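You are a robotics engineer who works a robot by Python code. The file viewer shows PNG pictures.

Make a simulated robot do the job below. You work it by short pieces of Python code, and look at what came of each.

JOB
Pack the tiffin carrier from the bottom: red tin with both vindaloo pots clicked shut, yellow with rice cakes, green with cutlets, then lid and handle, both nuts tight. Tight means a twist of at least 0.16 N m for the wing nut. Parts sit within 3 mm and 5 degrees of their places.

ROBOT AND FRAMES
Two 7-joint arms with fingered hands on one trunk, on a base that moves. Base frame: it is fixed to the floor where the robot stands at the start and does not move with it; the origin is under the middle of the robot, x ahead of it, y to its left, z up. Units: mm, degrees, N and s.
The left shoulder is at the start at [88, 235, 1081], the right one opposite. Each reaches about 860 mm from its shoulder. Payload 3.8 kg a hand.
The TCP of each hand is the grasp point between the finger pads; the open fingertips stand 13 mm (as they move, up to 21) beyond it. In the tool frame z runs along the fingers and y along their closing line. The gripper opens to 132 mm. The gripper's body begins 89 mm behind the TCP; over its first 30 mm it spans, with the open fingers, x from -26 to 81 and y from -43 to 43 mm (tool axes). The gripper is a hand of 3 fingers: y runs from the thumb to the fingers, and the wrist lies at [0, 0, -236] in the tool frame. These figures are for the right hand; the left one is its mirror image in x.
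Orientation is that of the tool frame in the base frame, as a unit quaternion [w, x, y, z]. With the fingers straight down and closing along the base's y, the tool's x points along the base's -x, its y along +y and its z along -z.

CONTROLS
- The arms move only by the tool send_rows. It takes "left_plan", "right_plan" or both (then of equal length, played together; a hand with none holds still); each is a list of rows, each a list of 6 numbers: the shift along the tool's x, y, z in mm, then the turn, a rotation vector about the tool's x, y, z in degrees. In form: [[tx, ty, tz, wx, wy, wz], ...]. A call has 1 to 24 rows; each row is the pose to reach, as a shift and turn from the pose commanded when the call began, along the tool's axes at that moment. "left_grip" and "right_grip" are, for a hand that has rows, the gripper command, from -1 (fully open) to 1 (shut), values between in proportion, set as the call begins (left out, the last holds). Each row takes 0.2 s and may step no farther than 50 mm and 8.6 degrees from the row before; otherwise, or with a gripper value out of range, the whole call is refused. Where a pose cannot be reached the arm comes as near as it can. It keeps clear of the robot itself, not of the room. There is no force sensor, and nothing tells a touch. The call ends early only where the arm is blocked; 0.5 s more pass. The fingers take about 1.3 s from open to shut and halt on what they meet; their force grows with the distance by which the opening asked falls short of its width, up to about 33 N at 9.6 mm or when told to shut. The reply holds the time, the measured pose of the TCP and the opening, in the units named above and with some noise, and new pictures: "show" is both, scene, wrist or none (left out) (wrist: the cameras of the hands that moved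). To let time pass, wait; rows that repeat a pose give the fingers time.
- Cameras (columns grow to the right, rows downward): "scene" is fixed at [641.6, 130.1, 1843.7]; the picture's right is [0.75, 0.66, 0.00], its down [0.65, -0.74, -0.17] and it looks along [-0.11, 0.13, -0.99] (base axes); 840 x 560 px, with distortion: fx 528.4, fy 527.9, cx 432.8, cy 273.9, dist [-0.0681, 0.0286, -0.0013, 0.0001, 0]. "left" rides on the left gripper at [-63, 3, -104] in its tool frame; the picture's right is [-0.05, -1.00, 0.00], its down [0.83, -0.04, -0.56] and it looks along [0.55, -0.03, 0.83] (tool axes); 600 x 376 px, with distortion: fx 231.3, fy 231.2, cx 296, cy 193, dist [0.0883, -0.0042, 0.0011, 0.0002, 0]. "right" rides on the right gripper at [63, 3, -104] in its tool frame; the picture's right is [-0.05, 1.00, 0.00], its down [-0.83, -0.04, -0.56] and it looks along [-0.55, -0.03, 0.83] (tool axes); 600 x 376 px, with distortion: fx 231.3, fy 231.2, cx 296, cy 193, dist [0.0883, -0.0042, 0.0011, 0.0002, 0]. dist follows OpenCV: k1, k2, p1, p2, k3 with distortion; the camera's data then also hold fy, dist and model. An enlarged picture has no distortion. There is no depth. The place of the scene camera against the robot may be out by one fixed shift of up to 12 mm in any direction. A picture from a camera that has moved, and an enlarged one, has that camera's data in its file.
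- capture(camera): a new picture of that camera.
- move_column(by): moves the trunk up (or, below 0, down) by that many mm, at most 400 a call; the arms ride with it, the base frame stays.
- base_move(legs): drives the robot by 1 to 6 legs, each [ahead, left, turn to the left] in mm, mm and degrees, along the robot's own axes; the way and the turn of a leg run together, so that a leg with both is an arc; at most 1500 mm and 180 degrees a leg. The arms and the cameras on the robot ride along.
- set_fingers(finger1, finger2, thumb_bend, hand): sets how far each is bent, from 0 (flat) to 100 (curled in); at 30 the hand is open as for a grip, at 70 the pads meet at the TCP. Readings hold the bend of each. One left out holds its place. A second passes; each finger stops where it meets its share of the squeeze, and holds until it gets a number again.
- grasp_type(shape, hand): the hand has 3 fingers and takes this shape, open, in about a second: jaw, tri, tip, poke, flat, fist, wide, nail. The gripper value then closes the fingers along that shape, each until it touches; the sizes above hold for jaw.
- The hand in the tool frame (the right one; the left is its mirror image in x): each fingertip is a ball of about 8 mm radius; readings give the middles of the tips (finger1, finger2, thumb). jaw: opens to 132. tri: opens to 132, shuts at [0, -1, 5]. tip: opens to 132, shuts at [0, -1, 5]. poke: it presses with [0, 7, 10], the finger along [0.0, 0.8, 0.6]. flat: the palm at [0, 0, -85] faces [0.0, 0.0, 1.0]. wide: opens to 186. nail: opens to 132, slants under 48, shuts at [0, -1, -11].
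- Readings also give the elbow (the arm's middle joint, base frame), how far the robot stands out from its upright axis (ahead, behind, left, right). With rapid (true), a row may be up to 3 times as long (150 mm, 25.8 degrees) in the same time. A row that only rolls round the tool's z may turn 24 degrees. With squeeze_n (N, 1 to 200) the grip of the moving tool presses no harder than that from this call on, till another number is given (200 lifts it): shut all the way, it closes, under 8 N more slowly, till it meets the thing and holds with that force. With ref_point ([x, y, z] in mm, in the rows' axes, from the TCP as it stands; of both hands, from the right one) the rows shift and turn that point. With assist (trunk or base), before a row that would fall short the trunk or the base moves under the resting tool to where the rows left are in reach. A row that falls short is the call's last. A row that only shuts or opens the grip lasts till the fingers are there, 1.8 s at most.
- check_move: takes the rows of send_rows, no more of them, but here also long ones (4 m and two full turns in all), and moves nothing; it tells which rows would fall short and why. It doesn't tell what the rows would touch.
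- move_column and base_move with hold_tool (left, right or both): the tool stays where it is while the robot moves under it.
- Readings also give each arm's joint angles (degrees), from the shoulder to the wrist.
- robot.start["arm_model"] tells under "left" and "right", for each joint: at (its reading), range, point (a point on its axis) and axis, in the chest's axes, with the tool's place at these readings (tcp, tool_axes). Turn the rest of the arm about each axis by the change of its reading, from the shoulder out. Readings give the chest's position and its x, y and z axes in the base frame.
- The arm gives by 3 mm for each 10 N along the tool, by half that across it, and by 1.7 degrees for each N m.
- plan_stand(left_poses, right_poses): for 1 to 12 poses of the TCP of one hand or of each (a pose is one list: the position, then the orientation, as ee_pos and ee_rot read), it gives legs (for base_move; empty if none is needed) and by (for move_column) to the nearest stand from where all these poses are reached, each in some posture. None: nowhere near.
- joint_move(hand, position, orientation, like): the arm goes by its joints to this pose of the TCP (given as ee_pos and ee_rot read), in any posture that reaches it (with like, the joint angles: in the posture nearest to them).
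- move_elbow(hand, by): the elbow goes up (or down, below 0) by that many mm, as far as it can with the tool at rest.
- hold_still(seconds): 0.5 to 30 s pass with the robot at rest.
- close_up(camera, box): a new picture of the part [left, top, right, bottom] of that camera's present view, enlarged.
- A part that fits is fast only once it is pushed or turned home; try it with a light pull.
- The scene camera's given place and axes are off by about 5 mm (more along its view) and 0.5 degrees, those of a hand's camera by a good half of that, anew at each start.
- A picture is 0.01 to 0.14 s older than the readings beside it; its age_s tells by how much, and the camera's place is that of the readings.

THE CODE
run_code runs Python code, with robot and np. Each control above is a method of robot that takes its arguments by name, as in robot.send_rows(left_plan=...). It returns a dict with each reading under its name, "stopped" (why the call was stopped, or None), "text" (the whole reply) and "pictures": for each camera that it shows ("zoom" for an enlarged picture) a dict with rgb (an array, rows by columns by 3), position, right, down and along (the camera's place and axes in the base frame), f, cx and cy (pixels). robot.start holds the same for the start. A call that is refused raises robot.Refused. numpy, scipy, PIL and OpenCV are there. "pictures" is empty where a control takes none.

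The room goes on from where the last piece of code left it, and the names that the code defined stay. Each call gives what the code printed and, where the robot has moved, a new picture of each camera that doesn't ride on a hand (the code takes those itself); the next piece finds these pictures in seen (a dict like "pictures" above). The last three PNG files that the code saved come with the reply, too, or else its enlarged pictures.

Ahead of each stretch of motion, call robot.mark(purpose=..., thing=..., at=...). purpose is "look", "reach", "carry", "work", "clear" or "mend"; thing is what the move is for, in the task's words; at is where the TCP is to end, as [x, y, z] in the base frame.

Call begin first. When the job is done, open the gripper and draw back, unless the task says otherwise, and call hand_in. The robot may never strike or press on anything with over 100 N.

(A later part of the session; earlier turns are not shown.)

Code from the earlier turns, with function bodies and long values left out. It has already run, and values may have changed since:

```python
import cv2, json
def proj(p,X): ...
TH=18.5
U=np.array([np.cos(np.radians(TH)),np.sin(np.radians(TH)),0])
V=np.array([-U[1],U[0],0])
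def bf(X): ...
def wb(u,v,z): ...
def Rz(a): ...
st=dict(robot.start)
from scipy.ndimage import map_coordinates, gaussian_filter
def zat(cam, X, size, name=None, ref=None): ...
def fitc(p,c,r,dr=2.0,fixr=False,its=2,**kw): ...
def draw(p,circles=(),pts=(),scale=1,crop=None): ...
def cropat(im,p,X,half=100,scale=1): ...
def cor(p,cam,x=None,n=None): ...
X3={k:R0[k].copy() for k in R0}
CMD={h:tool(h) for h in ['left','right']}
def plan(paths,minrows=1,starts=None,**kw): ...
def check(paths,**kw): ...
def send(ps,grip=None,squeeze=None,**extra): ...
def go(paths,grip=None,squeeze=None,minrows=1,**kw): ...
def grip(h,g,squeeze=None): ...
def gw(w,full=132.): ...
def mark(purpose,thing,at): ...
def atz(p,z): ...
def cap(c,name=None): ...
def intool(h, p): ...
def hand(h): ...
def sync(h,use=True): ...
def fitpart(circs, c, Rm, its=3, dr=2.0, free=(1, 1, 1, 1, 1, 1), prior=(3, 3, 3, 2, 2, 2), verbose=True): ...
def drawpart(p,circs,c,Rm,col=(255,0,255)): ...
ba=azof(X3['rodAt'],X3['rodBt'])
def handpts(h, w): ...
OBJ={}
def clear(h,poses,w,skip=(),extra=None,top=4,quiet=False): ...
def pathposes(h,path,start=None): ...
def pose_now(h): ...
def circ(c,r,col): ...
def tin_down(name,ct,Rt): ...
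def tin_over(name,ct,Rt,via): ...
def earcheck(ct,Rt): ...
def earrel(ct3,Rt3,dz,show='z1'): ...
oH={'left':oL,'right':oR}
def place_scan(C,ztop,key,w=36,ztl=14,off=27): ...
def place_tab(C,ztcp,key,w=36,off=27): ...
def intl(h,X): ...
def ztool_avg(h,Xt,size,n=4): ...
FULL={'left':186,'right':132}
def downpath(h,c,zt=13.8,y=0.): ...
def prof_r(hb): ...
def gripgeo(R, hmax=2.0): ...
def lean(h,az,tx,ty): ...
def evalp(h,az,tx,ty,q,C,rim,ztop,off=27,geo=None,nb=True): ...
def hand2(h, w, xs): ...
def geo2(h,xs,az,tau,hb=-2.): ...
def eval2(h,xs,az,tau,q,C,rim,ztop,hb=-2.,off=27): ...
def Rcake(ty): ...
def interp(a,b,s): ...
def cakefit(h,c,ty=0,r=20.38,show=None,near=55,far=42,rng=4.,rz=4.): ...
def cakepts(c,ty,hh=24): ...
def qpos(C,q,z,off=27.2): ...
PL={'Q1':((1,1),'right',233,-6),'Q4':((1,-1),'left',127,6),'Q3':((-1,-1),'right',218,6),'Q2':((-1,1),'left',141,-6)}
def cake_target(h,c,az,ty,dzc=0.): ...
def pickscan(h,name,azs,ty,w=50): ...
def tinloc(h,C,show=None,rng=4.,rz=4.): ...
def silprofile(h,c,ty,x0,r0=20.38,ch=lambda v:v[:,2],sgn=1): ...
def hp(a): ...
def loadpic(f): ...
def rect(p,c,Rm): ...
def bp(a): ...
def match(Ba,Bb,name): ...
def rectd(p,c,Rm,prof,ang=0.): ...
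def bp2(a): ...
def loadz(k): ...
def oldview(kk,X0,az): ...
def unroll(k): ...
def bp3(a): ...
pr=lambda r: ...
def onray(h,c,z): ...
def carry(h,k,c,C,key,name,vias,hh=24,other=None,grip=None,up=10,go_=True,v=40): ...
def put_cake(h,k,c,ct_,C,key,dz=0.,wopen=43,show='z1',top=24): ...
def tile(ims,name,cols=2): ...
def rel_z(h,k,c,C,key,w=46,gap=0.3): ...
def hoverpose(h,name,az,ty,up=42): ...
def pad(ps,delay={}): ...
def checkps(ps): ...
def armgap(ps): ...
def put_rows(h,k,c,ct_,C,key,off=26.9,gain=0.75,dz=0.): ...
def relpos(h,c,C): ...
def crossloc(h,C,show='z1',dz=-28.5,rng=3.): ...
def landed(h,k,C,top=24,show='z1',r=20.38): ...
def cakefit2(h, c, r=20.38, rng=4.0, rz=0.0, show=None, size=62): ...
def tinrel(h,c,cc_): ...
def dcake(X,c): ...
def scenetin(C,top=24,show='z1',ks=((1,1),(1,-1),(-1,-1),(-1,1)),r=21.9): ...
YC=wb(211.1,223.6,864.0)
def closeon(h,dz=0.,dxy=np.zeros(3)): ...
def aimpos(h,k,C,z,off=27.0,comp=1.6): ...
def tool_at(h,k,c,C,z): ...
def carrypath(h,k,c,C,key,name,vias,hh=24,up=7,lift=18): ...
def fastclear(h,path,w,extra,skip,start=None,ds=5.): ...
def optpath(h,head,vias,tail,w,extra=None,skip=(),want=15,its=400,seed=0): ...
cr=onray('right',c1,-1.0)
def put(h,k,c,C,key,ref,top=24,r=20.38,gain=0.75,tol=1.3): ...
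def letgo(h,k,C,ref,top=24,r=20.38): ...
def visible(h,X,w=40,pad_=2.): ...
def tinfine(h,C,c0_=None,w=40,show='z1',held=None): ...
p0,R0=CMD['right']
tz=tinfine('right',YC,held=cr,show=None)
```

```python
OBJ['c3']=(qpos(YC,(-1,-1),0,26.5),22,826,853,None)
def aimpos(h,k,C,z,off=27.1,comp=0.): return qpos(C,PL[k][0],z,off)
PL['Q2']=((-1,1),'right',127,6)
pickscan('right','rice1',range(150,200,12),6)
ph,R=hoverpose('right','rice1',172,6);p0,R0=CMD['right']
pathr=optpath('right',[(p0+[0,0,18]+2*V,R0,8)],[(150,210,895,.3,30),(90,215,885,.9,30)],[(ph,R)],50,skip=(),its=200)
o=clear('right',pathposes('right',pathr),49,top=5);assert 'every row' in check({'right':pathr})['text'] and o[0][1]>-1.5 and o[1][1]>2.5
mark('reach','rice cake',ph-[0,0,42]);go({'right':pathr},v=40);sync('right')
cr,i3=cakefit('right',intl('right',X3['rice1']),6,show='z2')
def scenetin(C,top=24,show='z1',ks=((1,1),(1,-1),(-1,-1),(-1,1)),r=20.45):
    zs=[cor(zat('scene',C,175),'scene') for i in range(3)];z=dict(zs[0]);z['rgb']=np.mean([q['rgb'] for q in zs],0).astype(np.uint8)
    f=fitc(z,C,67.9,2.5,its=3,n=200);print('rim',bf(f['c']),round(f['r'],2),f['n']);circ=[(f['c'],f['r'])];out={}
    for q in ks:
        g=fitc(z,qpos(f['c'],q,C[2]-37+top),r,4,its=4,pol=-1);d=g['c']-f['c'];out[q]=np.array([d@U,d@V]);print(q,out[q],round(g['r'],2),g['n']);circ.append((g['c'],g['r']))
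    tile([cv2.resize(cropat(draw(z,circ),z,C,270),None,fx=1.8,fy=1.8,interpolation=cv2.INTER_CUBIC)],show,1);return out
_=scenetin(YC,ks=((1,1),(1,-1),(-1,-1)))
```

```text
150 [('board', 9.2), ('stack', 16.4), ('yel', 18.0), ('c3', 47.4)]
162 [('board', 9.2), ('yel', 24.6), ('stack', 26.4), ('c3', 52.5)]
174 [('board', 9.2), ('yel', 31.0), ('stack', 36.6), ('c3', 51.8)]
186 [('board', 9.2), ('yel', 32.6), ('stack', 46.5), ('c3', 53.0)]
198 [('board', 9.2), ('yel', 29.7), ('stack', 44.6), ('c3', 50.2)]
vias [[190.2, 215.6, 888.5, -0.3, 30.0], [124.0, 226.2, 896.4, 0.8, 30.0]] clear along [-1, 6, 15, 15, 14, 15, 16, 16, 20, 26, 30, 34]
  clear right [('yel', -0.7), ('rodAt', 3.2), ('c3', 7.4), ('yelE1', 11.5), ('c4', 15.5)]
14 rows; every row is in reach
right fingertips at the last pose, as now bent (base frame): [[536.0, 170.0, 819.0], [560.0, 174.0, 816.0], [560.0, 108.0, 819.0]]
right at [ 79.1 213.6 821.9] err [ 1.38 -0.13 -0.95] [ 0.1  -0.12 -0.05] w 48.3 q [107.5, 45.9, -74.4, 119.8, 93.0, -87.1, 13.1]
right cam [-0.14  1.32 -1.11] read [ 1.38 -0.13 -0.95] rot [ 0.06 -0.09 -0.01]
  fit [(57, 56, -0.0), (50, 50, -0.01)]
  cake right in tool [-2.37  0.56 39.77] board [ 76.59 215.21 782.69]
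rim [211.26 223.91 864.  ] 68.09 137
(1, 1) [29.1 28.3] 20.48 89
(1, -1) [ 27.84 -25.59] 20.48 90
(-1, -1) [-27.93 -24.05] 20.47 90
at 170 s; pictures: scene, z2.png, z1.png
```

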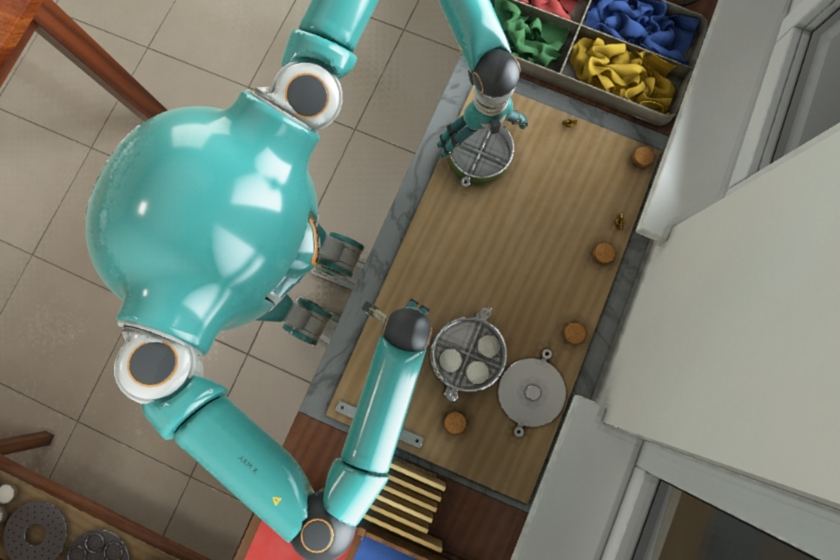

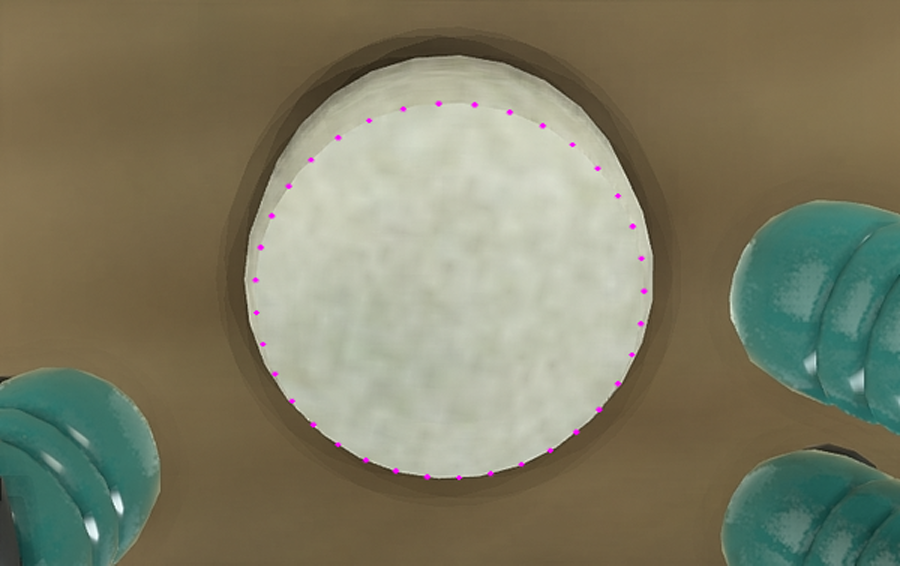

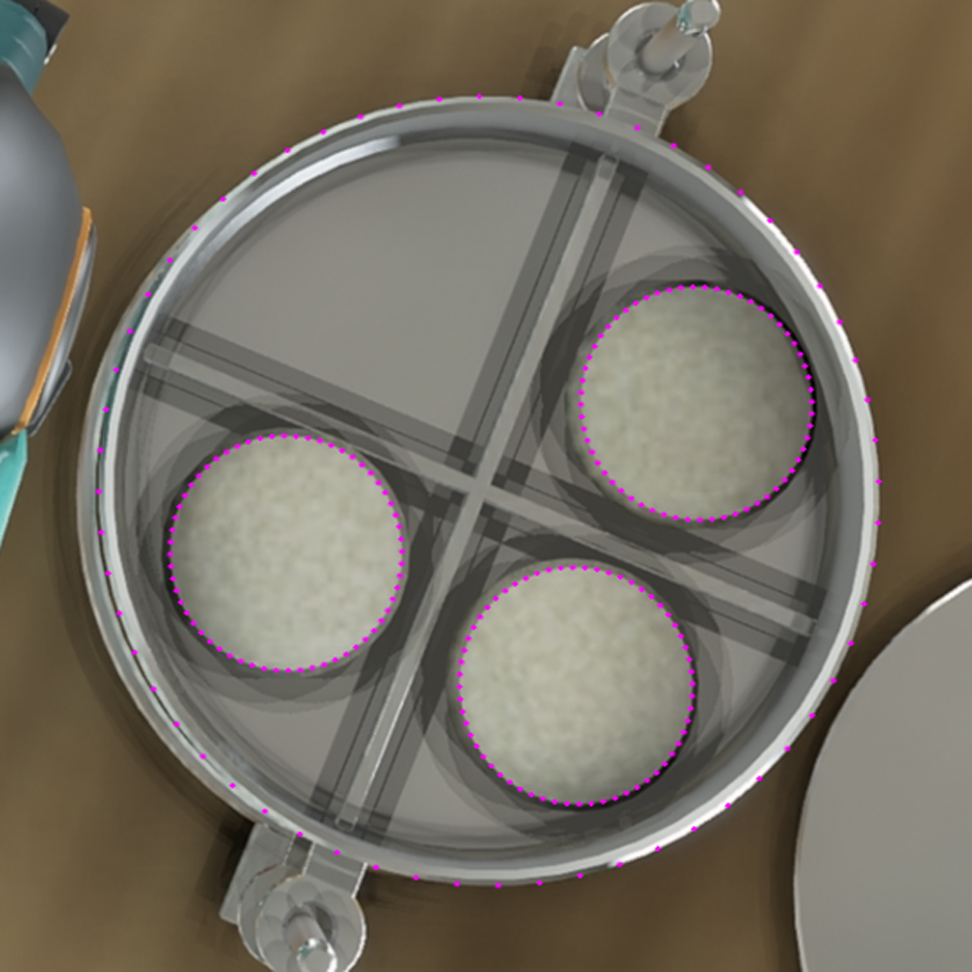

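```python
def downto(h,c,az,ty,name,r=20.38,dzc=-0.3,grip_=None):
    pg,Rg,cg=cake_target(h,c,az,ty,dzc);path=[(atz(pg,CMD[h][0][2]-14),interp(CMD[h],(pg,Rg),.6)[1],8),(pg,Rg)]
    o=clear(h,pathposes(h,path),50,skip=(name,));assert o[0][1]>2
    mark('reach','rice cake' if name[0]=='r' else 'cutlet',pg);go({h:path},grip={h:gw(50,FULL[h])} if grip_ else None,v=14,v1=3,ad=4);sync(h)
    c1,im=cakefit(h,cg,ty,r=r,show='z2');print('  want',cg);return c1,cg
cr,cgr=downto('right',cr,165,6,'rice1')
if np.abs(cr-cgr)[:2].max()<2.5 and -2.5<cr[2]<0.0:
    grip('right',gw(28),squeeze=4);hand('right');sync('right',False);z0=cr[2];c1,i1=cakefit('right',cr,6,rng=2.5,rz=2,show='z1');cr=onray('right',c1,z0);print(cr)
```

```text
clear right [('board', 10.5), ('yel', 27.2), ('stack', 30.1), ('c3', 53.7)]
right at [ 78.8 215.2 782.8] err [1.67 1.74 0.63] [-0.16  0.19  0.18] w 48.3 q [103.5, 44.9, -77.1, 119.1, 87.5, -84.2, 19.4]
right cam [1.46 1.34 1.08] read [1.67 1.74 0.63] rot [-0.17  0.11  0.18]
  fit [(58, 50, 0.01), (50, 50, -0.01)]
  cake right in tool [0.9  0.01 0.75] board [ 76.54 214.67 781.83]
  want [ 0.58  0.99 -0.52]
at 172 s; pictures: scene, z2.png
```

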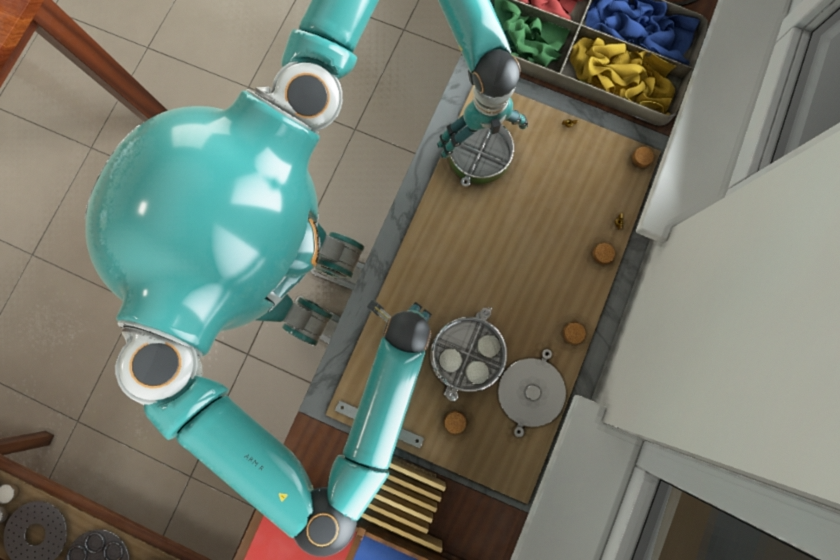

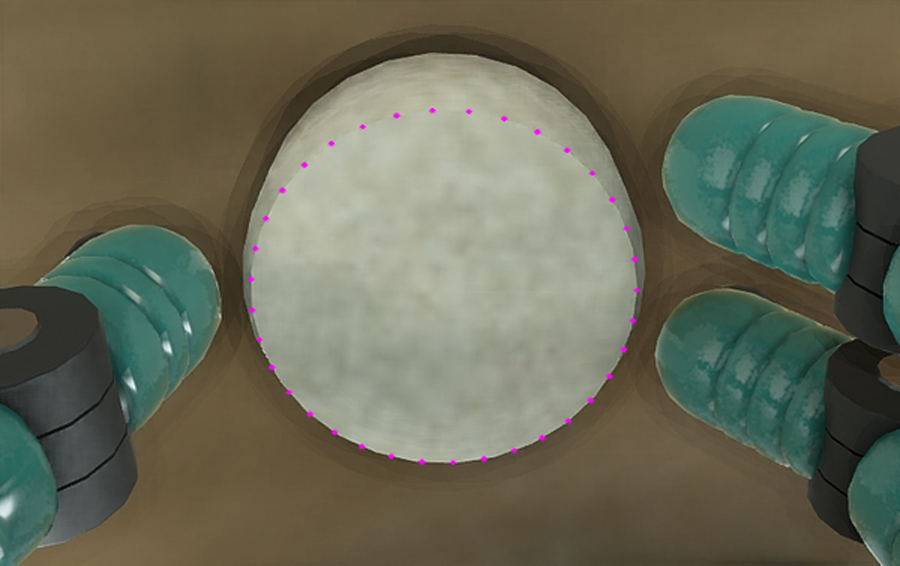

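```python
p0,R0=CMD['right'];mark('carry','rice cake',qpos(YC,(-1,1),870))
send({'right':[(p0+[0,0,-1.6],R0)]*4},grip={'right':gw(28)},squeeze=4);hand('right');sync('right',False)
c1,i1=cakefit('right',cr-[0,0,1.6],6,rng=2.5,rz=2,show='z1');cr=onray('right',c1,min(-0.6,c1[2]));print(cr)
for da in (-3,0,3):
    PL['Q2']=((-1,1),'right',127+da,6);z=rel_z('right','Q2',cr,YC,'yel');p,R=tool_at('right','Q2',cr,YC,z);print(da,z-YC[2],end='');clear('right',[(p+[0,0,d],R) for d in range(0,50,5)],48)
PL['Q2']=((-1,1),'right',127,6)
pathr=carrypath('right','Q2',cr,YC,'yel','rice1',[(85,220,895,.7,35),(150,235,905,1,30)])
```

```text
right at [ 77.6 214.8 780.8] err [0.45 0.92 0.21] [-0.11  0.05  0.25] w 38.1 q [103.3, 44.8, -77.3, 119.1, 87.2, -84.1, 19.3]
right clock 172.9 w 38.1 bend [58.0, 58.0, 59.0] [[12.1, 28.4, 4.6], [-11.7, 26.6, 6.1], [0.1, -28.5, 4.4]]
right cam [0.6  0.55 1.59] read [0.45 0.92 0.21] rot [-0.13  0.01  0.24]
  fit [(58, 50, 0.01), (50, 50, -0.01)]
  cake right in tool [ 1.41  1.01 -0.92] board [ 76.46 215.82 782.37]
[ 1.41  1.01 -0.92]
-3 5.5  clear right [('yel', -0.1), ('c1', 2.3), ('rodBt', 9.4), ('yelE2', 11.8)]
0 4.0  clear right [('yel', 0.0), ('c1', 0.9), ('rodBt', 7.0), ('yelE2', 10.2)]
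3 5.75  clear right [('yel', -0.0), ('c1', 2.9), ('rodBt', 4.5), ('yelE2', 10.7)]
vias [[87.2, 223.8, 901.3, 0.8, 35.0], [169.1, 210.4, 901.5, 1.2, 30.0]] clear along [27, 28, 29, 26, 23, 22, 21, 23, 23, 18, 14, 14, 15, 17, 19, 10, 5]
  clear right [('yel', 4.9), ('rodBt', 7.1), ('c1', 8.3), ('c3', 10.2), ('yelE2', 16.3)]
at 173 s; pictures: scene, z1.png
```

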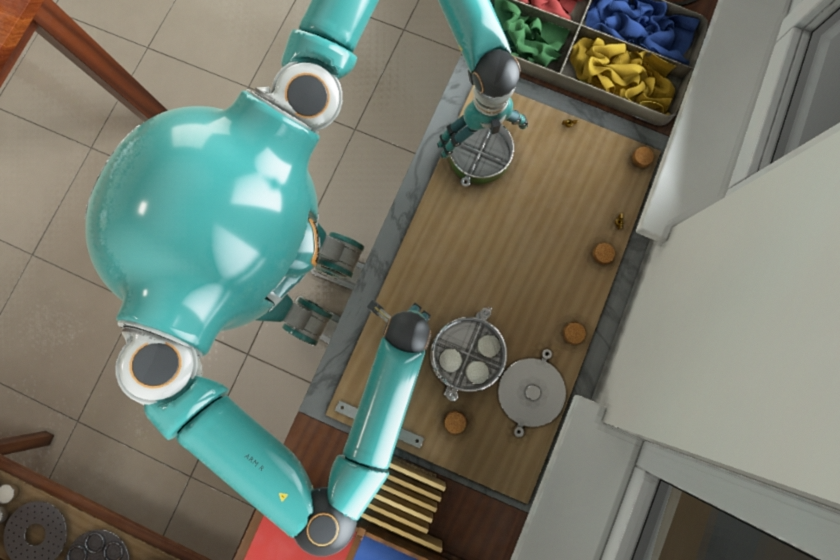

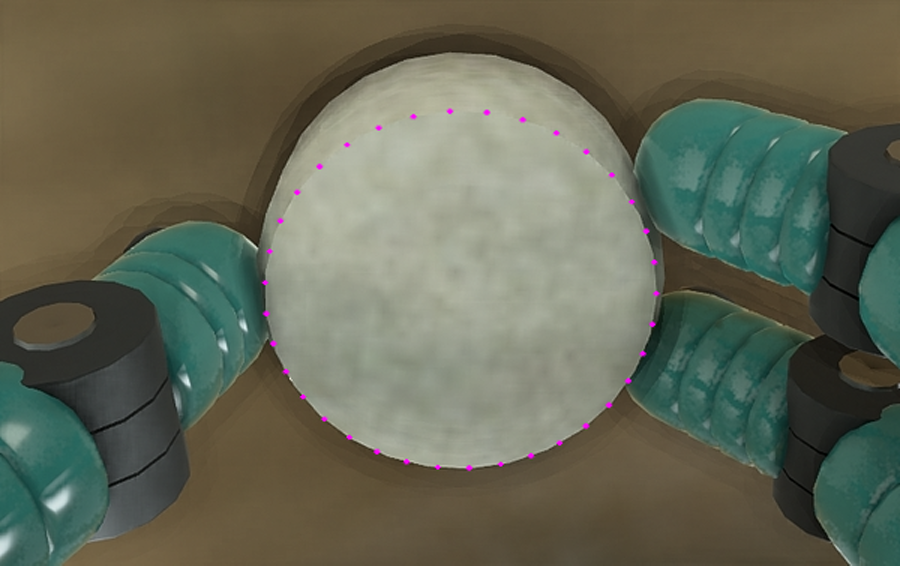

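```python
def nails(h,w):
    t=w/2+8.5;return [[x+dx,y,15.3,1.7] for x,y in ((12,t+.5),(-12,t+.5),(0,-t-3)) for dx in (-3.5,0,3.5)]
def rel_z(h,k,c,C,key,w=46,gap=0.3):
    for z in np.arange(C[2]-8,C[2]+20,.25):
        p,R=tool_at(h,k,c,C,z);o=dict(clear(h,[(p,R)],w,quiet=True,extra=nails(h,w)+nails(h,49)+nails(h,38)))
        if o[key]>=gap and min([v for q,v in o.items() if q[0]=='c' and len(q)==2]+[9])>0.5: return z
print(rel_z('right','Q2',cr,YC,'yel')-YC[2])
pathr=carrypath('right','Q2',cr,YC,'yel','rice1',[(87,224,901,.8,35),(169,210,902,1,30)])
assert 'every row' in check({'right':pathr})['text'];go({'right':pathr},v=36,v1=4);OBJ.pop('rice1');hand('right');sync('right')
c1,i1=cakefit('right',cr,6,rng=2.5,rz=2,show='z2');cr=onray('right',c1,cr[2]);tz=tinfine('right',YC,held=cr);print(tinrel('right',cr,tz))
```

```text
8.25
vias [[99.4, 227.4, 904.8, 0.4, 35.0], [172.1, 219.7, 902.3, 1.3, 30.0]] clear along [27, 28, 29, 27, 24, 23, 22, 22, 21, 17, 17, 16, 16, 19, 12, 7]
  clear right [('yel', 5.1), ('rodBt', 7.1), ('c3', 11.8), ('c1', 12.4), ('yelE2', 19.3)]
14 rows; every row is in reach
right fingertips at the last pose, as now bent (base frame): [[649.0, 237.0, 874.0], [668.0, 223.0, 871.0], [627.0, 184.0, 874.0]]
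right at [182.8 250.  878.2] err [-1.52  0.29  0.02] [ 0.27 -0.08  0.01] w 38.0 q [115.0, 42.1, -72.1, 97.4, 98.3, -88.1, 41.8]
right clock 176.0 w 38.0 bend [58.0, 58.0, 59.0] [[12.1, 28.4, 4.6], [-11.7, 26.6, 6.1], [0.1, -28.5, 4.4]]
right cam [-0.74 -0.61  1.69] read [-1.52  0.29  0.02] rot [ 0.25 -0.12 -0.09]
  fit [(52, 38, 0.02), (50, 50, -0.01)]
  cake right in tool [0.87 0.97 0.01] board [184.01 250.53 878.63]
  fit [(29, 24, 0.18), (30, 30, -0.04), (30, 30, -0.06), (16, 15, 0.07), (30, 25, 0.11), (30, 30, -0.15), (30, 9, 0.37), (30, 17, -0.04), (32, 15, 0.02), (19, 8, 0.08)]
  tin in tool [-37.64   6.13  10.54] board shift [-0.57  0.34  0.13]
[-26.78  26.96  15.48]
at 176 s; pictures: scene, z2.png, z1.png
```

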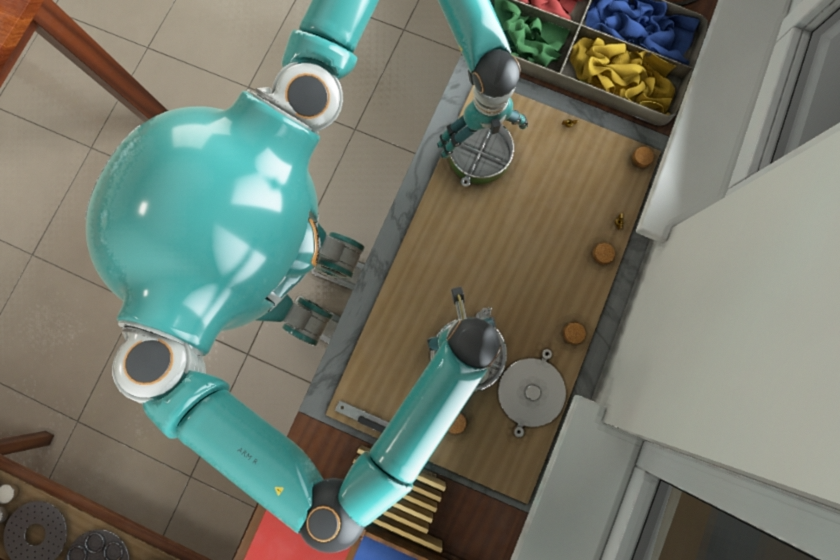

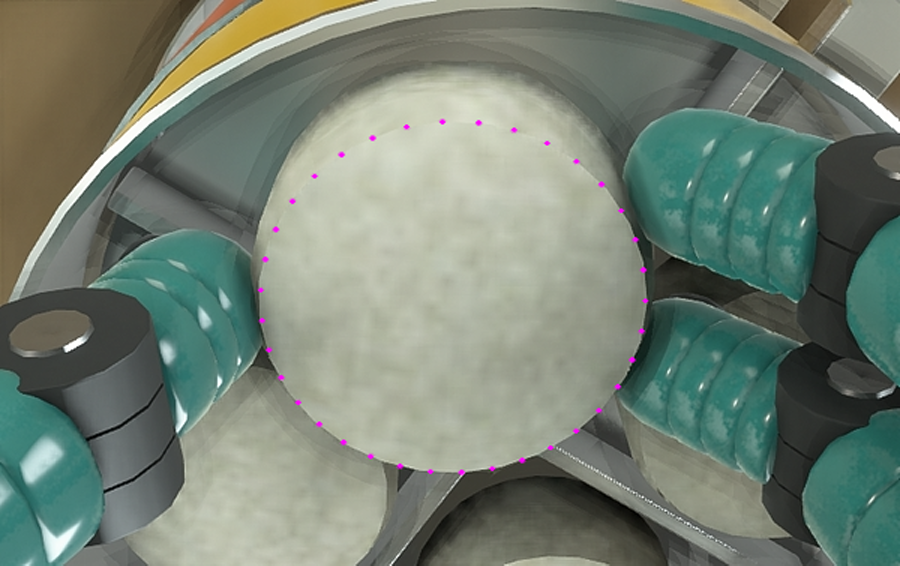

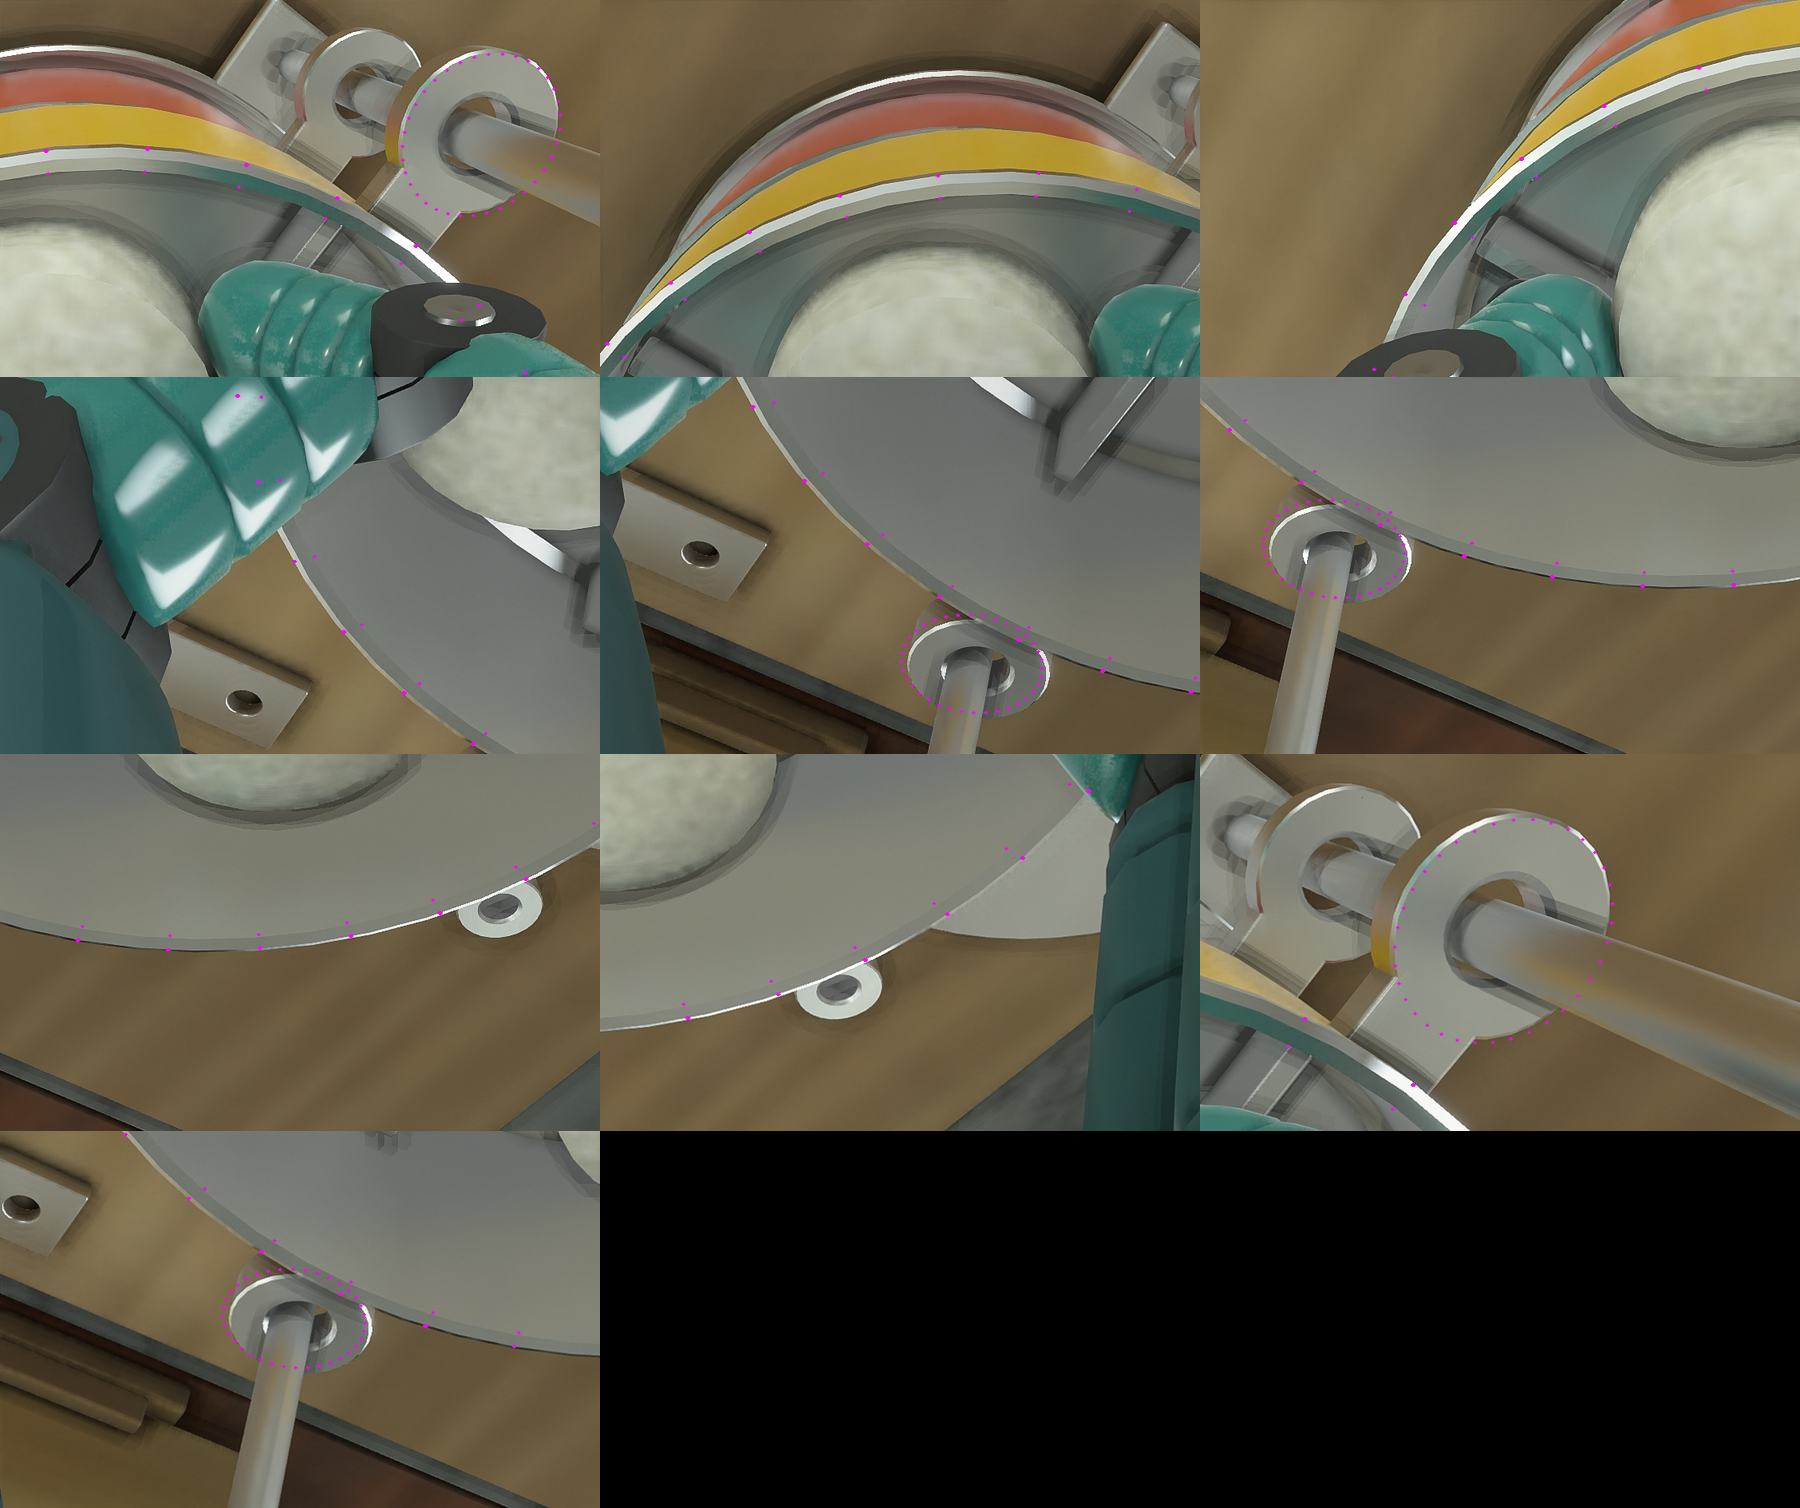

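```python
p0,R0=CMD['right'];d=-0.3*U-[0,0,7.2]
send({'right':[(p0+d*s,R0) for s in (.35,.8,1)]});sync('right');tz=tinfine('right',YC,held=cr,show=None);v=tinrel('right',cr,tz);print(v)
def letgo(h,k,C,top=24,r=20.38,w=49):
    grip(h,gw(w,FULL[h]));hand(h);sync(h)
    tz=tinfine(h,C,show=None,w=w);T=pose_now(h)
    c2,i2=cakefit(h,tz+T[1].T@(qpos(C,PL[k][0],C[2]-37+top)-C),PL[k][3],r=r,rng=5,rz=1.5,show='z1');v=tinrel(h,c2,tz);print('LANDED',v);return v
if np.hypot(v[0]+27.1,v[1]-27.1)<1.3: v=letgo('right','Q2',YC)
```

```text
right at [184.2 247.9 872.1] err [ 0.73 -1.1   1.02] [ 0.17 -0.16 -0.11] w 38.0 q [114.2, 42.1, -72.4, 97.4, 97.4, -87.5, 41.6]
right cam [ 0.65 -0.5  -0.38] read [ 0.73 -1.1   1.02] rot [ 0.22 -0.13 -0.13]
  fit [(27, 24, 0.14), (30, 30, -0.03), (30, 30, -0.0), (14, 14, 0.04), (30, 24, 0.01), (29, 8, -0.34), (30, 26, 0.04), (28, 15, -0.0), (30, 12, -0.03), (19, 9, 0.11)]
  tin in tool [-35.36   5.8    2.41] board shift [-1.39  0.72  1.14]
[-25.61  26.09   7.15]
at 177 s; pictures: scene, 1163_zoom.png, 1164_zoom.png, 1165_zoom.png
```

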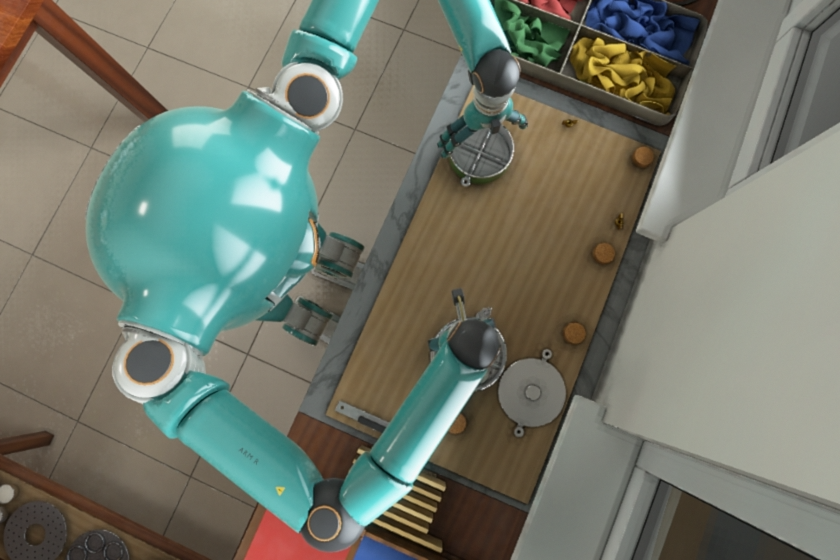

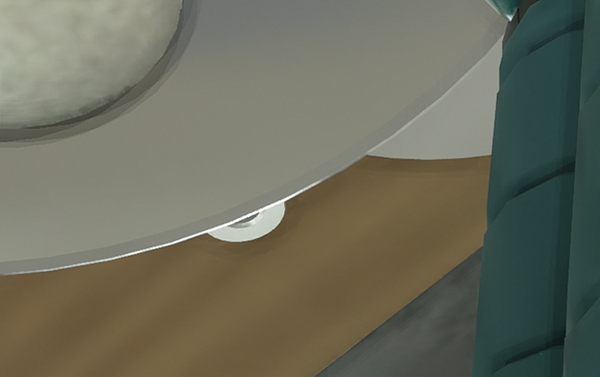

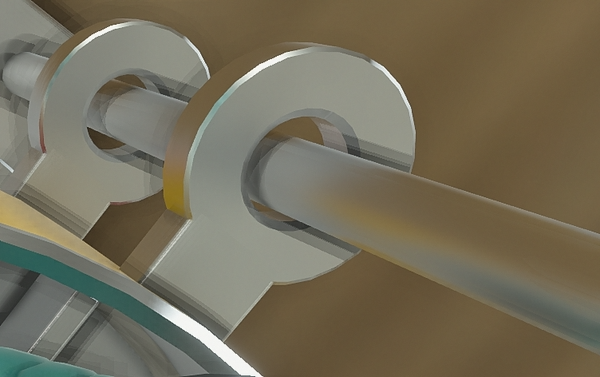

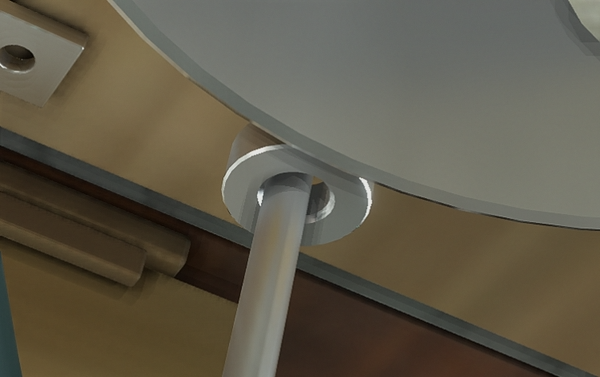

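```python
p0,R0=CMD['right'];send({'right':[(p0-1.0*U+0.7*V+[0,0,0.4],R0)]});sync('right');tz=tinfine('right',YC,held=cr,show=None);v=tinrel('right',cr,tz);print(v)
v=letgo('right','Q2',YC)
```

```text
right at [183.4 249.  871.7] err [ 0.62 -0.6   0.18] [ 0.15 -0.01 -0.08] w 38.0 q [114.3, 42.0, -72.4, 97.6, 97.5, -87.5, 41.9]
right cam [ 0.02 -0.6   1.12] read [ 0.62 -0.6   0.18] rot [ 0.12 -0.03 -0.08]
  fit [(25, 18, 0.2), (30, 30, -0.03), (28, 28, -0.02), (19, 19, 0.05), (30, 25, -0.01), (29, 7, -0.36), (30, 25, 0.04), (27, 15, -0.02), (29, 11, -0.09), (18, 8, 0.15)]
  tin in tool [-36.71   6.56   2.98] board shift [-1.02  0.91  1.02]
[-26.99  26.65   7.88]
right at [183.5 249.  871.9] err [ 0.64 -0.59  0.25] [ 0.12 -0.01 -0.06] w 48.2 q [114.3, 42.0, -72.4, 97.6, 97.5, -87.5, 41.9]
right clock 178.5 w 48.2 bend [56.0, 55.0, 55.0] [[11.5, 31.6, 4.6], [-11.6, 31.9, 5.9], [-0.1, -33.1, 3.5]]
right cam [ 0.04 -0.58  1.2 ] read [ 0.64 -0.59  0.25] rot [ 0.09 -0.02 -0.06]
  fit [(25, 21, 0.16), (30, 30, -0.03), (28, 28, -0.03), (19, 19, 0.03), (30, 26, 0.01), (29, 8, -0.34), (30, 28, 0.08), (30, 15, -0.21), (27, 11, -0.08), (16, 5, 0.05)]
  tin in tool [-36.82   6.54   3.27] board shift [-0.94  0.78  0.86]
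  fit [(60, 60, -0.01), (50, 50, 0.0)]
  cake right in tool [-4.19 -1.11 19.82] board [183.57 247.18 851.81]
LANDED [-26.59  22.8  -13.05]
at 179 s; pictures: scene, z1.png
```

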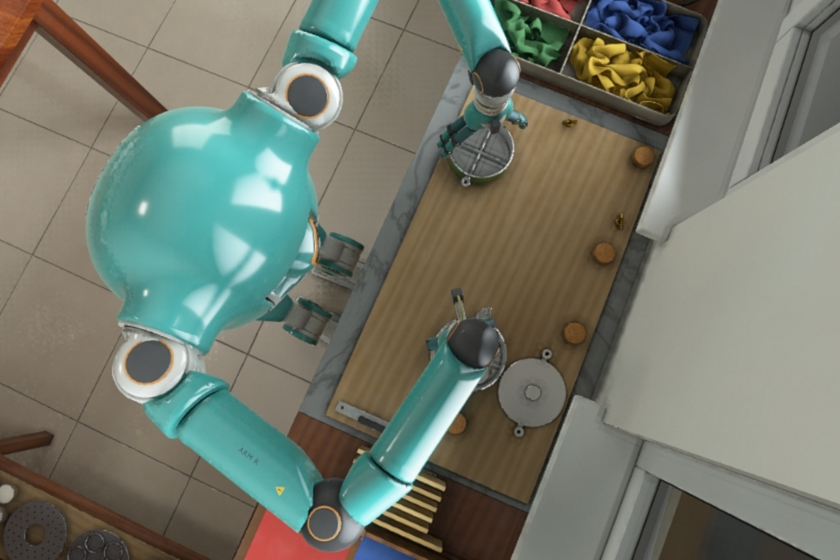

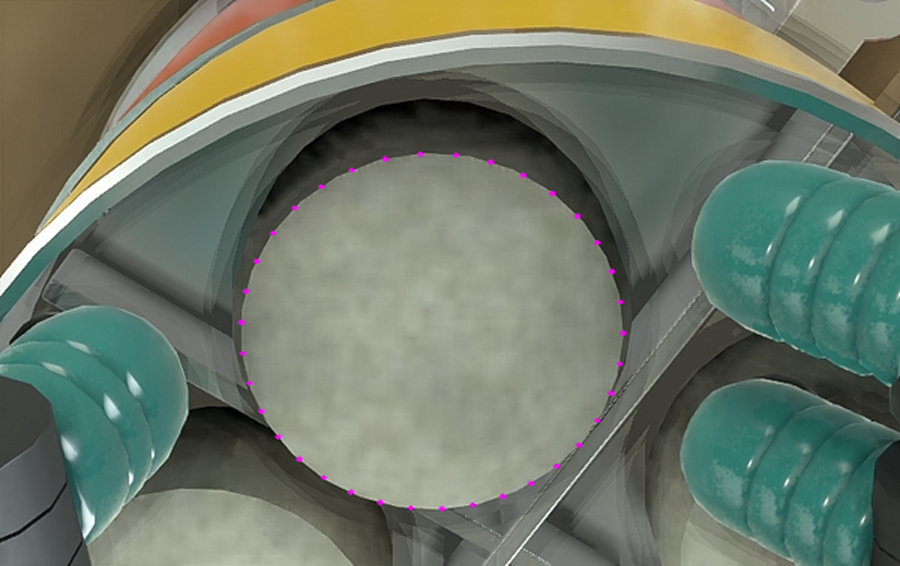

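```python
CK={(1,1):np.array([29.1,28.3]),(1,-1):np.array([27.8,-25.6]),(-1,-1):np.array([-27.9,-24.05]),(-1,1):np.array([-26.8,23.5])}
ZE=851.2
TT=np.array([0.2,-74.8,4.2])
def thumbpose(h,C,uv,z,az): R=oH[h](az);return atz(C+uv[0]*U+uv[1]*V,z)-R@TT,R
for az in (90,100,110,120):
    print(az,end=' ')
    clear('right',[thumbpose('right',YC,uv,z,az) for uv,z in (((36,35),861),((0,0),851.5),((-12,4),851.5),((-12,-4),851.5),((13,-2),851.5))],132,skip=('c1','c3','c4'),top=5)
ph,R=thumbpose('right',YC,(36,34),868,100);p0,R0=CMD['right']
path=[(p0+[0,0,16]+3*U-3*V,R0,8),(wb(250,238,893),interp((p0,R0),(ph,R),.7)[1],30),(atz(ph,893),R,12),(ph,R)]
ps=plan({'right':path},v=30,v1=4)['right'];print(len(ps))
for i,q in enumerate(ps):
    w=min(132,48+20*i)
    print(i,w,bf(q[0]).round(0),[(k,round(float(v),1)) for ww in (max(48,w-20),min(132,w+20)) for k,v in clear('right',[q],ww,quiet=True,extra=nails('right',ww))[:2]])
```

```text
90   clear right [('yel', 6.5), ('stack', 33.1), ('sillR', 40.9), ('yelE2', 42.3), ('rodBt', 47.6)]
100   clear right [('yel', 6.4), ('stack', 33.1), ('rodBt', 37.2), ('yelE2', 42.2), ('sillR', 53.9)]
110   clear right [('yel', 6.3), ('rodBt', 24.5), ('stack', 33.1), ('yelE2', 42.2), ('yelE1', 60.8)]
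120   clear right [('yel', 6.3), ('rodBt', 14.4), ('stack', 33.0), ('yelE2', 42.2), ('yelE1', 61.0)]
11
0 48 [185. 248. 882.] [('yel', 6.1), ('rodBt', 8.7), ('yel', 0.8), ('rodBt', 7.7)]
1 68 [191. 246. 888.] [('yel', 12.3), ('rodBt', 13.4), ('yel', 6.3), ('rodBt', 12.9)]
2 88 [203. 244. 889.] [('yel', 10.3), ('c1', 18.9), ('yel', 6.8), ('c1', 20.1)]
3 108 [226. 241. 891.] [('yel', 10.7), ('c3', 21.1), ('yel', 13.7), ('c3', 21.8)]
4 128 [254. 243. 893.] [('c3', 22.8), ('c4', 35.1), ('c3', 22.8), ('yel', 34.4)]
5 132 [279. 251. 893.] [('c1', 25.2), ('c4', 29.6), ('c3', 27.7), ('c1', 29.2)]
6 132 [298. 260. 893.] [('c1', 24.1), ('yel', 32.2), ('c1', 24.1), ('c4', 32.5)]
7 132 [312. 266. 893.] [('yel', 20.8), ('c1', 23.9), ('c1', 23.9), ('yel', 27.3)]
8 132 [319. 270. 889.] [('yel', 11.9), ('c1', 19.7), ('yel', 18.6), ('c1', 19.7)]
9 132 [321. 270. 879.] [('yel', 4.1), ('c1', 9.9), ('c1', 9.9), ('yel', 10.7)]
10 132 [321. 270. 872.] [('yel', -0.3), ('c1', 3.2), ('c1', 3.2), ('yel', 8.0)]
at 179 s; pictures: none, as the robot has not moved
```

```python
OBJ['c2']=(qpos(YC,(-1,1),0,26),22,826,853,None)
assert checkps({'right':ps});mark('mend','rice cakes',ph)
send({'right':ps},grip={'right':-1},squeeze=200);hand('right');sync('right')
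def cakesview(h,C,CK,ZE,r=20.38,show='z1',rng=3.,w=132):
    T=pose_now(h);Rm=T[1].T;pt=intool(h,cap(h));o=np.array(pt['position']);out={};ims=[]
    for q,uv in CK.items():
        c=Rm@(atz(C+uv[0]*U+uv[1]*V,ZE)-T[0]);A=np.radians(np.arange(0,360,3.));ring=np.c_[r*np.cos(A),r*np.sin(A),0*A]@Rm.T;X=c+ring;u_=proj(pt,X)
        vd=T[1]@(o-c);a=np.arctan2(vd[1],vd[0]);ok=visible(h,X,w,3)&(u_[:,0]>4)&(u_[:,0]<596)&(u_[:,1]>4)&(u_[:,1]<372)
        Xw=T[0]+X@T[1].T;ow=T[0]+T[1]@o;Y=Xw+(ow-Xw)*((C[2]-ZE)/(ow[2]-ZE));ok&=np.hypot(*(Y-C)[:,:2].T)<63
        ok&=(np.cos(A-a)>0.05)|(np.cos(A-a)<-0.75)
        if ok.sum()<25: print(q,'hidden');continue
        z=ztool_avg(h,c,62,2);im=gaussian_filter(z['rgb'].astype(float),(1.3,1.3,0));gy,gx=np.gradient(im,axis=(0,1));G=np.sqrt(np.minimum(np.sqrt((gx**2+gy**2).sum(2)),4.0));c1=c
        for R_,st_ in ((rng,.3),(.4,.05)):
            g=np.arange(-R_,R_+.001,st_);Cc=np.array([c1+Rm@[dx,dy,0] for dx in g for dy in g]);uu=proj(z,(Cc[:,None]+ring[ok][None]).reshape(-1,3))
            c1=Cc[np.argmax(map_coordinates(G,[uu[:,1],uu[:,0]],order=1).reshape(len(Cc),-1).mean(1))]
        d=T[0]+T[1]@c1-C;out[q]=np.array([d@U,d@V]);print(q,out[q],'vs',uv,'diff',out[q]-uv,ok.sum());ims.append(drawpart(z,[(z,(0,0,0),r,{})],c1,Rm))
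    d=T[0]+T[1]@TT-C;print('thumb',np.array([d@U,d@V]),round(d[2]+C[2],1))
    if show: tile(ims+[pt['rgb']],show,3)
    return out
o0=cakesview('right',YC,CK,ZE)
```

```text
11 rows; every row is in reach
right at [321.4 269.2 870.5] err [ 1.   -0.97 -1.7 ] [-0.26  0.02  0.32] w 131.0 q [119.8, 23.2, -76.2, 51.8, 93.3, -91.3, 42.3]
right clock 181.2 w 131.0 bend [30.0, 30.0, 30.0] [[11.6, 74.7, 4.7], [-11.7, 74.1, 5.6], [-0.4, -75.0, 4.1]]
right cam [ 1.22 -2.15 -0.36] read [ 1.   -0.97 -1.7 ] rot [-0.26  0.03  0.24]
(1, 1) hidden
(1, -1) [ 26.09 -25.5 ] vs [ 27.8 -25.6] diff [-1.71  0.1 ] 46
(-1, -1) [-30.21 -23.7 ] vs [-27.9  -24.05] diff [-2.31  0.35] 35
(-1, 1) [-28.73  22.93] vs [-26.8  23.5] diff [-1.93 -0.57] 86
thumb [36.29 32.96] 867.8
at 181 s; pictures: scene, z1.png
```

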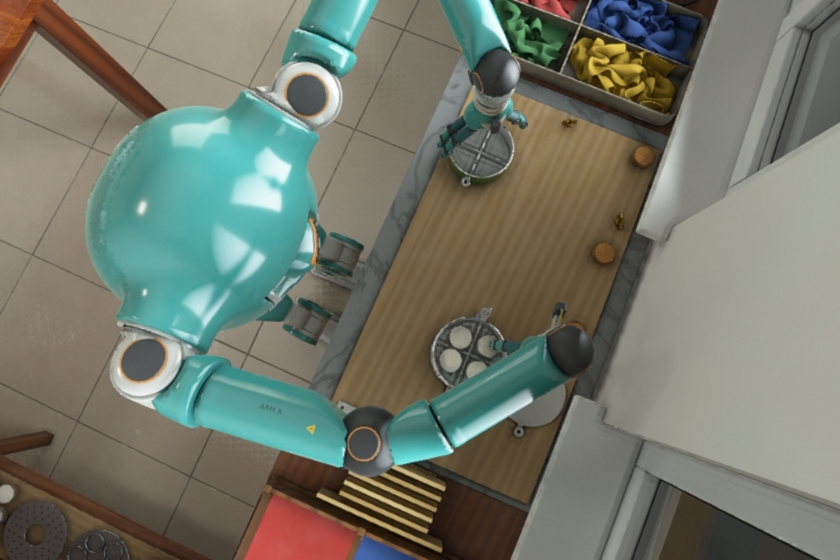

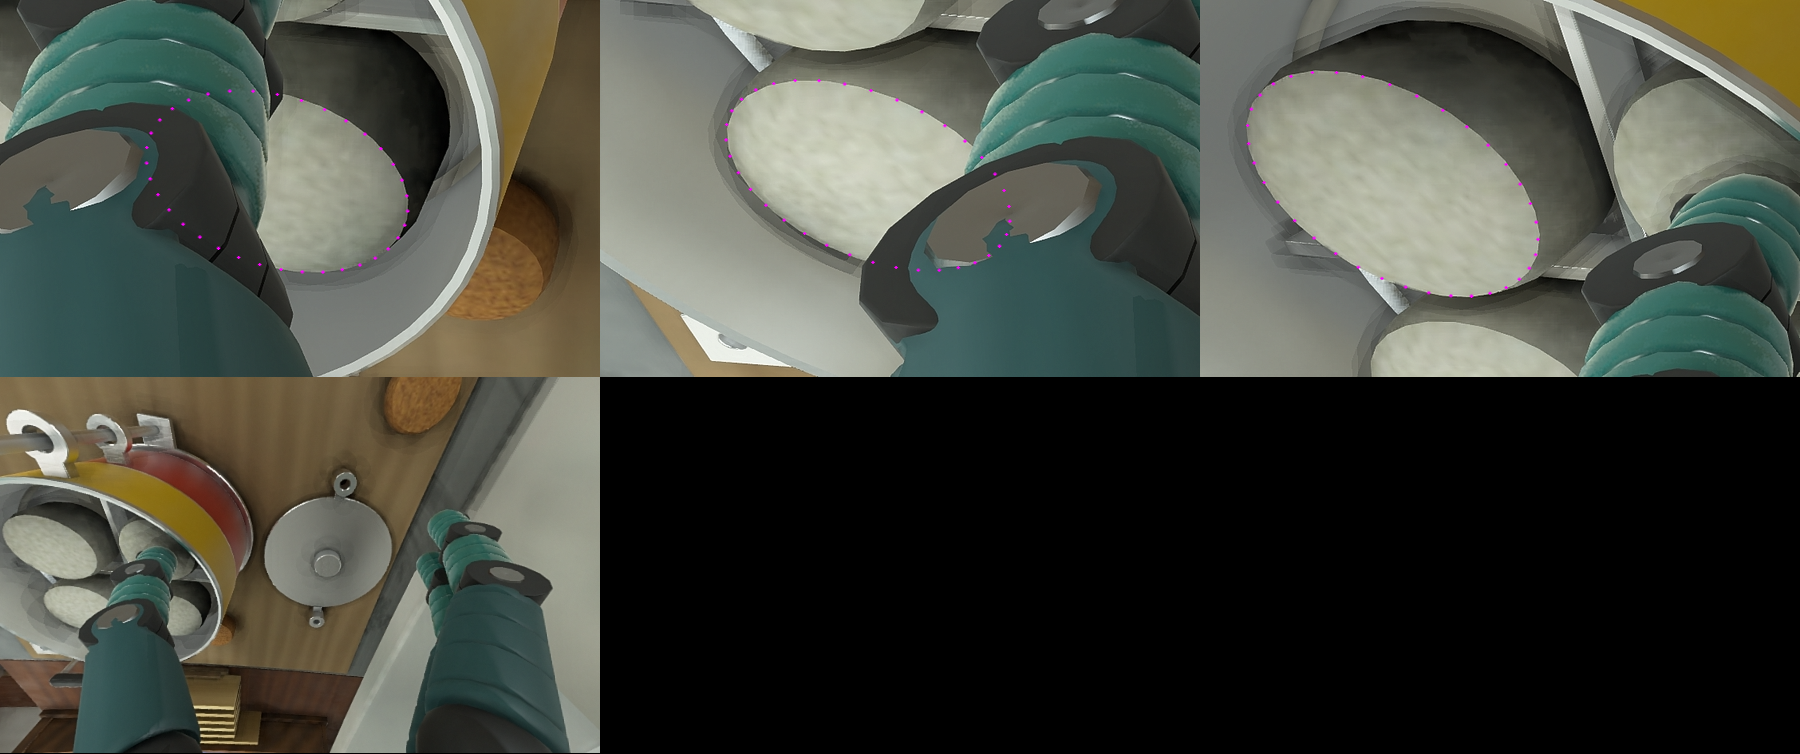

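```python
def scenecakes(C,CK,ZE,show='z1',r=20.45,rng=3.5):
    zs=[cor(zat('scene',C,175),'scene') for i in range(3)];z=dict(zs[0]);z['rgb']=np.mean([q['rgb'] for q in zs],0).astype(np.uint8)
    im=gaussian_filter(z['rgb'].astype(float),(1.,1.,0));gy,gx=np.gradient(im,axis=(0,1));G=np.sqrt(np.minimum(np.sqrt((gx**2+gy**2).sum(2)),15.));teal=gaussian_filter(((im[...,1]>im[...,0]+14)&(im[...,2]>im[...,0]+8))*1.,3)>0.05;G[teal]=np.median(G)
    A=np.radians(np.arange(0,360,2.));ring=lambda r:np.c_[r*np.cos(A),r*np.sin(A),0*A]
    def search(c,r,R_):
        g=np.arange(-R_,R_+.001,.3);Cc=np.array([c+[dx,dy,0] for dx in g for dy in g]);uu=proj(z,(Cc[:,None]+ring(r)[None]).reshape(-1,3))
        return Cc[np.argmax(map_coordinates(G,[uu[:,1],uu[:,0]],order=1).reshape(len(Cc),-1).mean(1))]
    f=fitc(z,search(np.array(C),68.05,2.5),68.08,1.0,its=2,n=240,fixr=True);print('rim',bf(f['c']),f['n']);circ=[(f['c'],f['r'])];out={}
    for q,uv in CK.items():
        g=fitc(z,search(atz(f['c']+uv[0]*U+uv[1]*V,ZE),r,rng),r,0.9,its=2,pol=0,fixr=True);d=g['c']-f['c'];out[q]=np.array([d@U,d@V]);print(q,out[q],'moved',out[q]-uv,g['n']);circ.append((g['c'],g['r']))
    if show: tile([cv2.resize(cropat(draw(z,circ),z,C,270),None,fx=1.8,fy=1.8,interpolation=cv2.INTER_CUBIC)],show,1)
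    return out,f['c']
CK,YCs=scenecakes(YC,CK,ZE,show=None)
p0,R0=CMD['right'];d=-2.6*U-1.6*V;pz=p0-[0,0,7.3]
mark('mend','rice cake',pz+d)
send({'right':[(p0-[0,0,4],R0),(p0-[0,0,6.3],R0),(pz,R0),(pz+d*.3,R0),(pz+d*.7,R0),(pz+d,R0)]});hand('right');sync('right',False)
CK1,_=scenecakes(YC,CK,ZE)
```

```text
rim [211.26 223.94 864.  ] 117
(1, 1) [29.06 28.24] moved [-0.04 -0.06] 74
(1, -1) [ 26.23 -24.54] moved [-1.57  1.06] 32
(-1, -1) [-27.94 -24.08] moved [-0.04 -0.03] 90
(-1, 1) [-26.6   22.65] moved [ 0.2  -0.85] 90
right at [319.  269.3 865.7] err [0.46 0.84 0.86] [-0.33  0.23  0.1 ] w 131.2 q [119.1, 23.5, -76.1, 53.0, 93.0, -91.1, 43.0]
right clock 182.9 w 131.2 bend [30.0, 30.0, 30.0] [[11.6, 74.7, 4.7], [-11.7, 74.1, 5.6], [0.0, -73.8, 4.1]]
right cam [0.43 0.5  0.57] read [0.46 0.84 0.86] rot [-0.36  0.25  0.09]
rim [211.16 223.9  864.  ] 120
(1, 1) [28.82 28.18] moved [-0.24 -0.06] 78
(1, -1) [ 26.18 -24.56] moved [-0.05 -0.01] 28
(-1, -1) [-27.96 -24.09] moved [-0.02 -0.01] 90
(-1, 1) [-26.64  22.62] moved [-0.04 -0.03] 90
at 183 s; pictures: scene, z1.png
```

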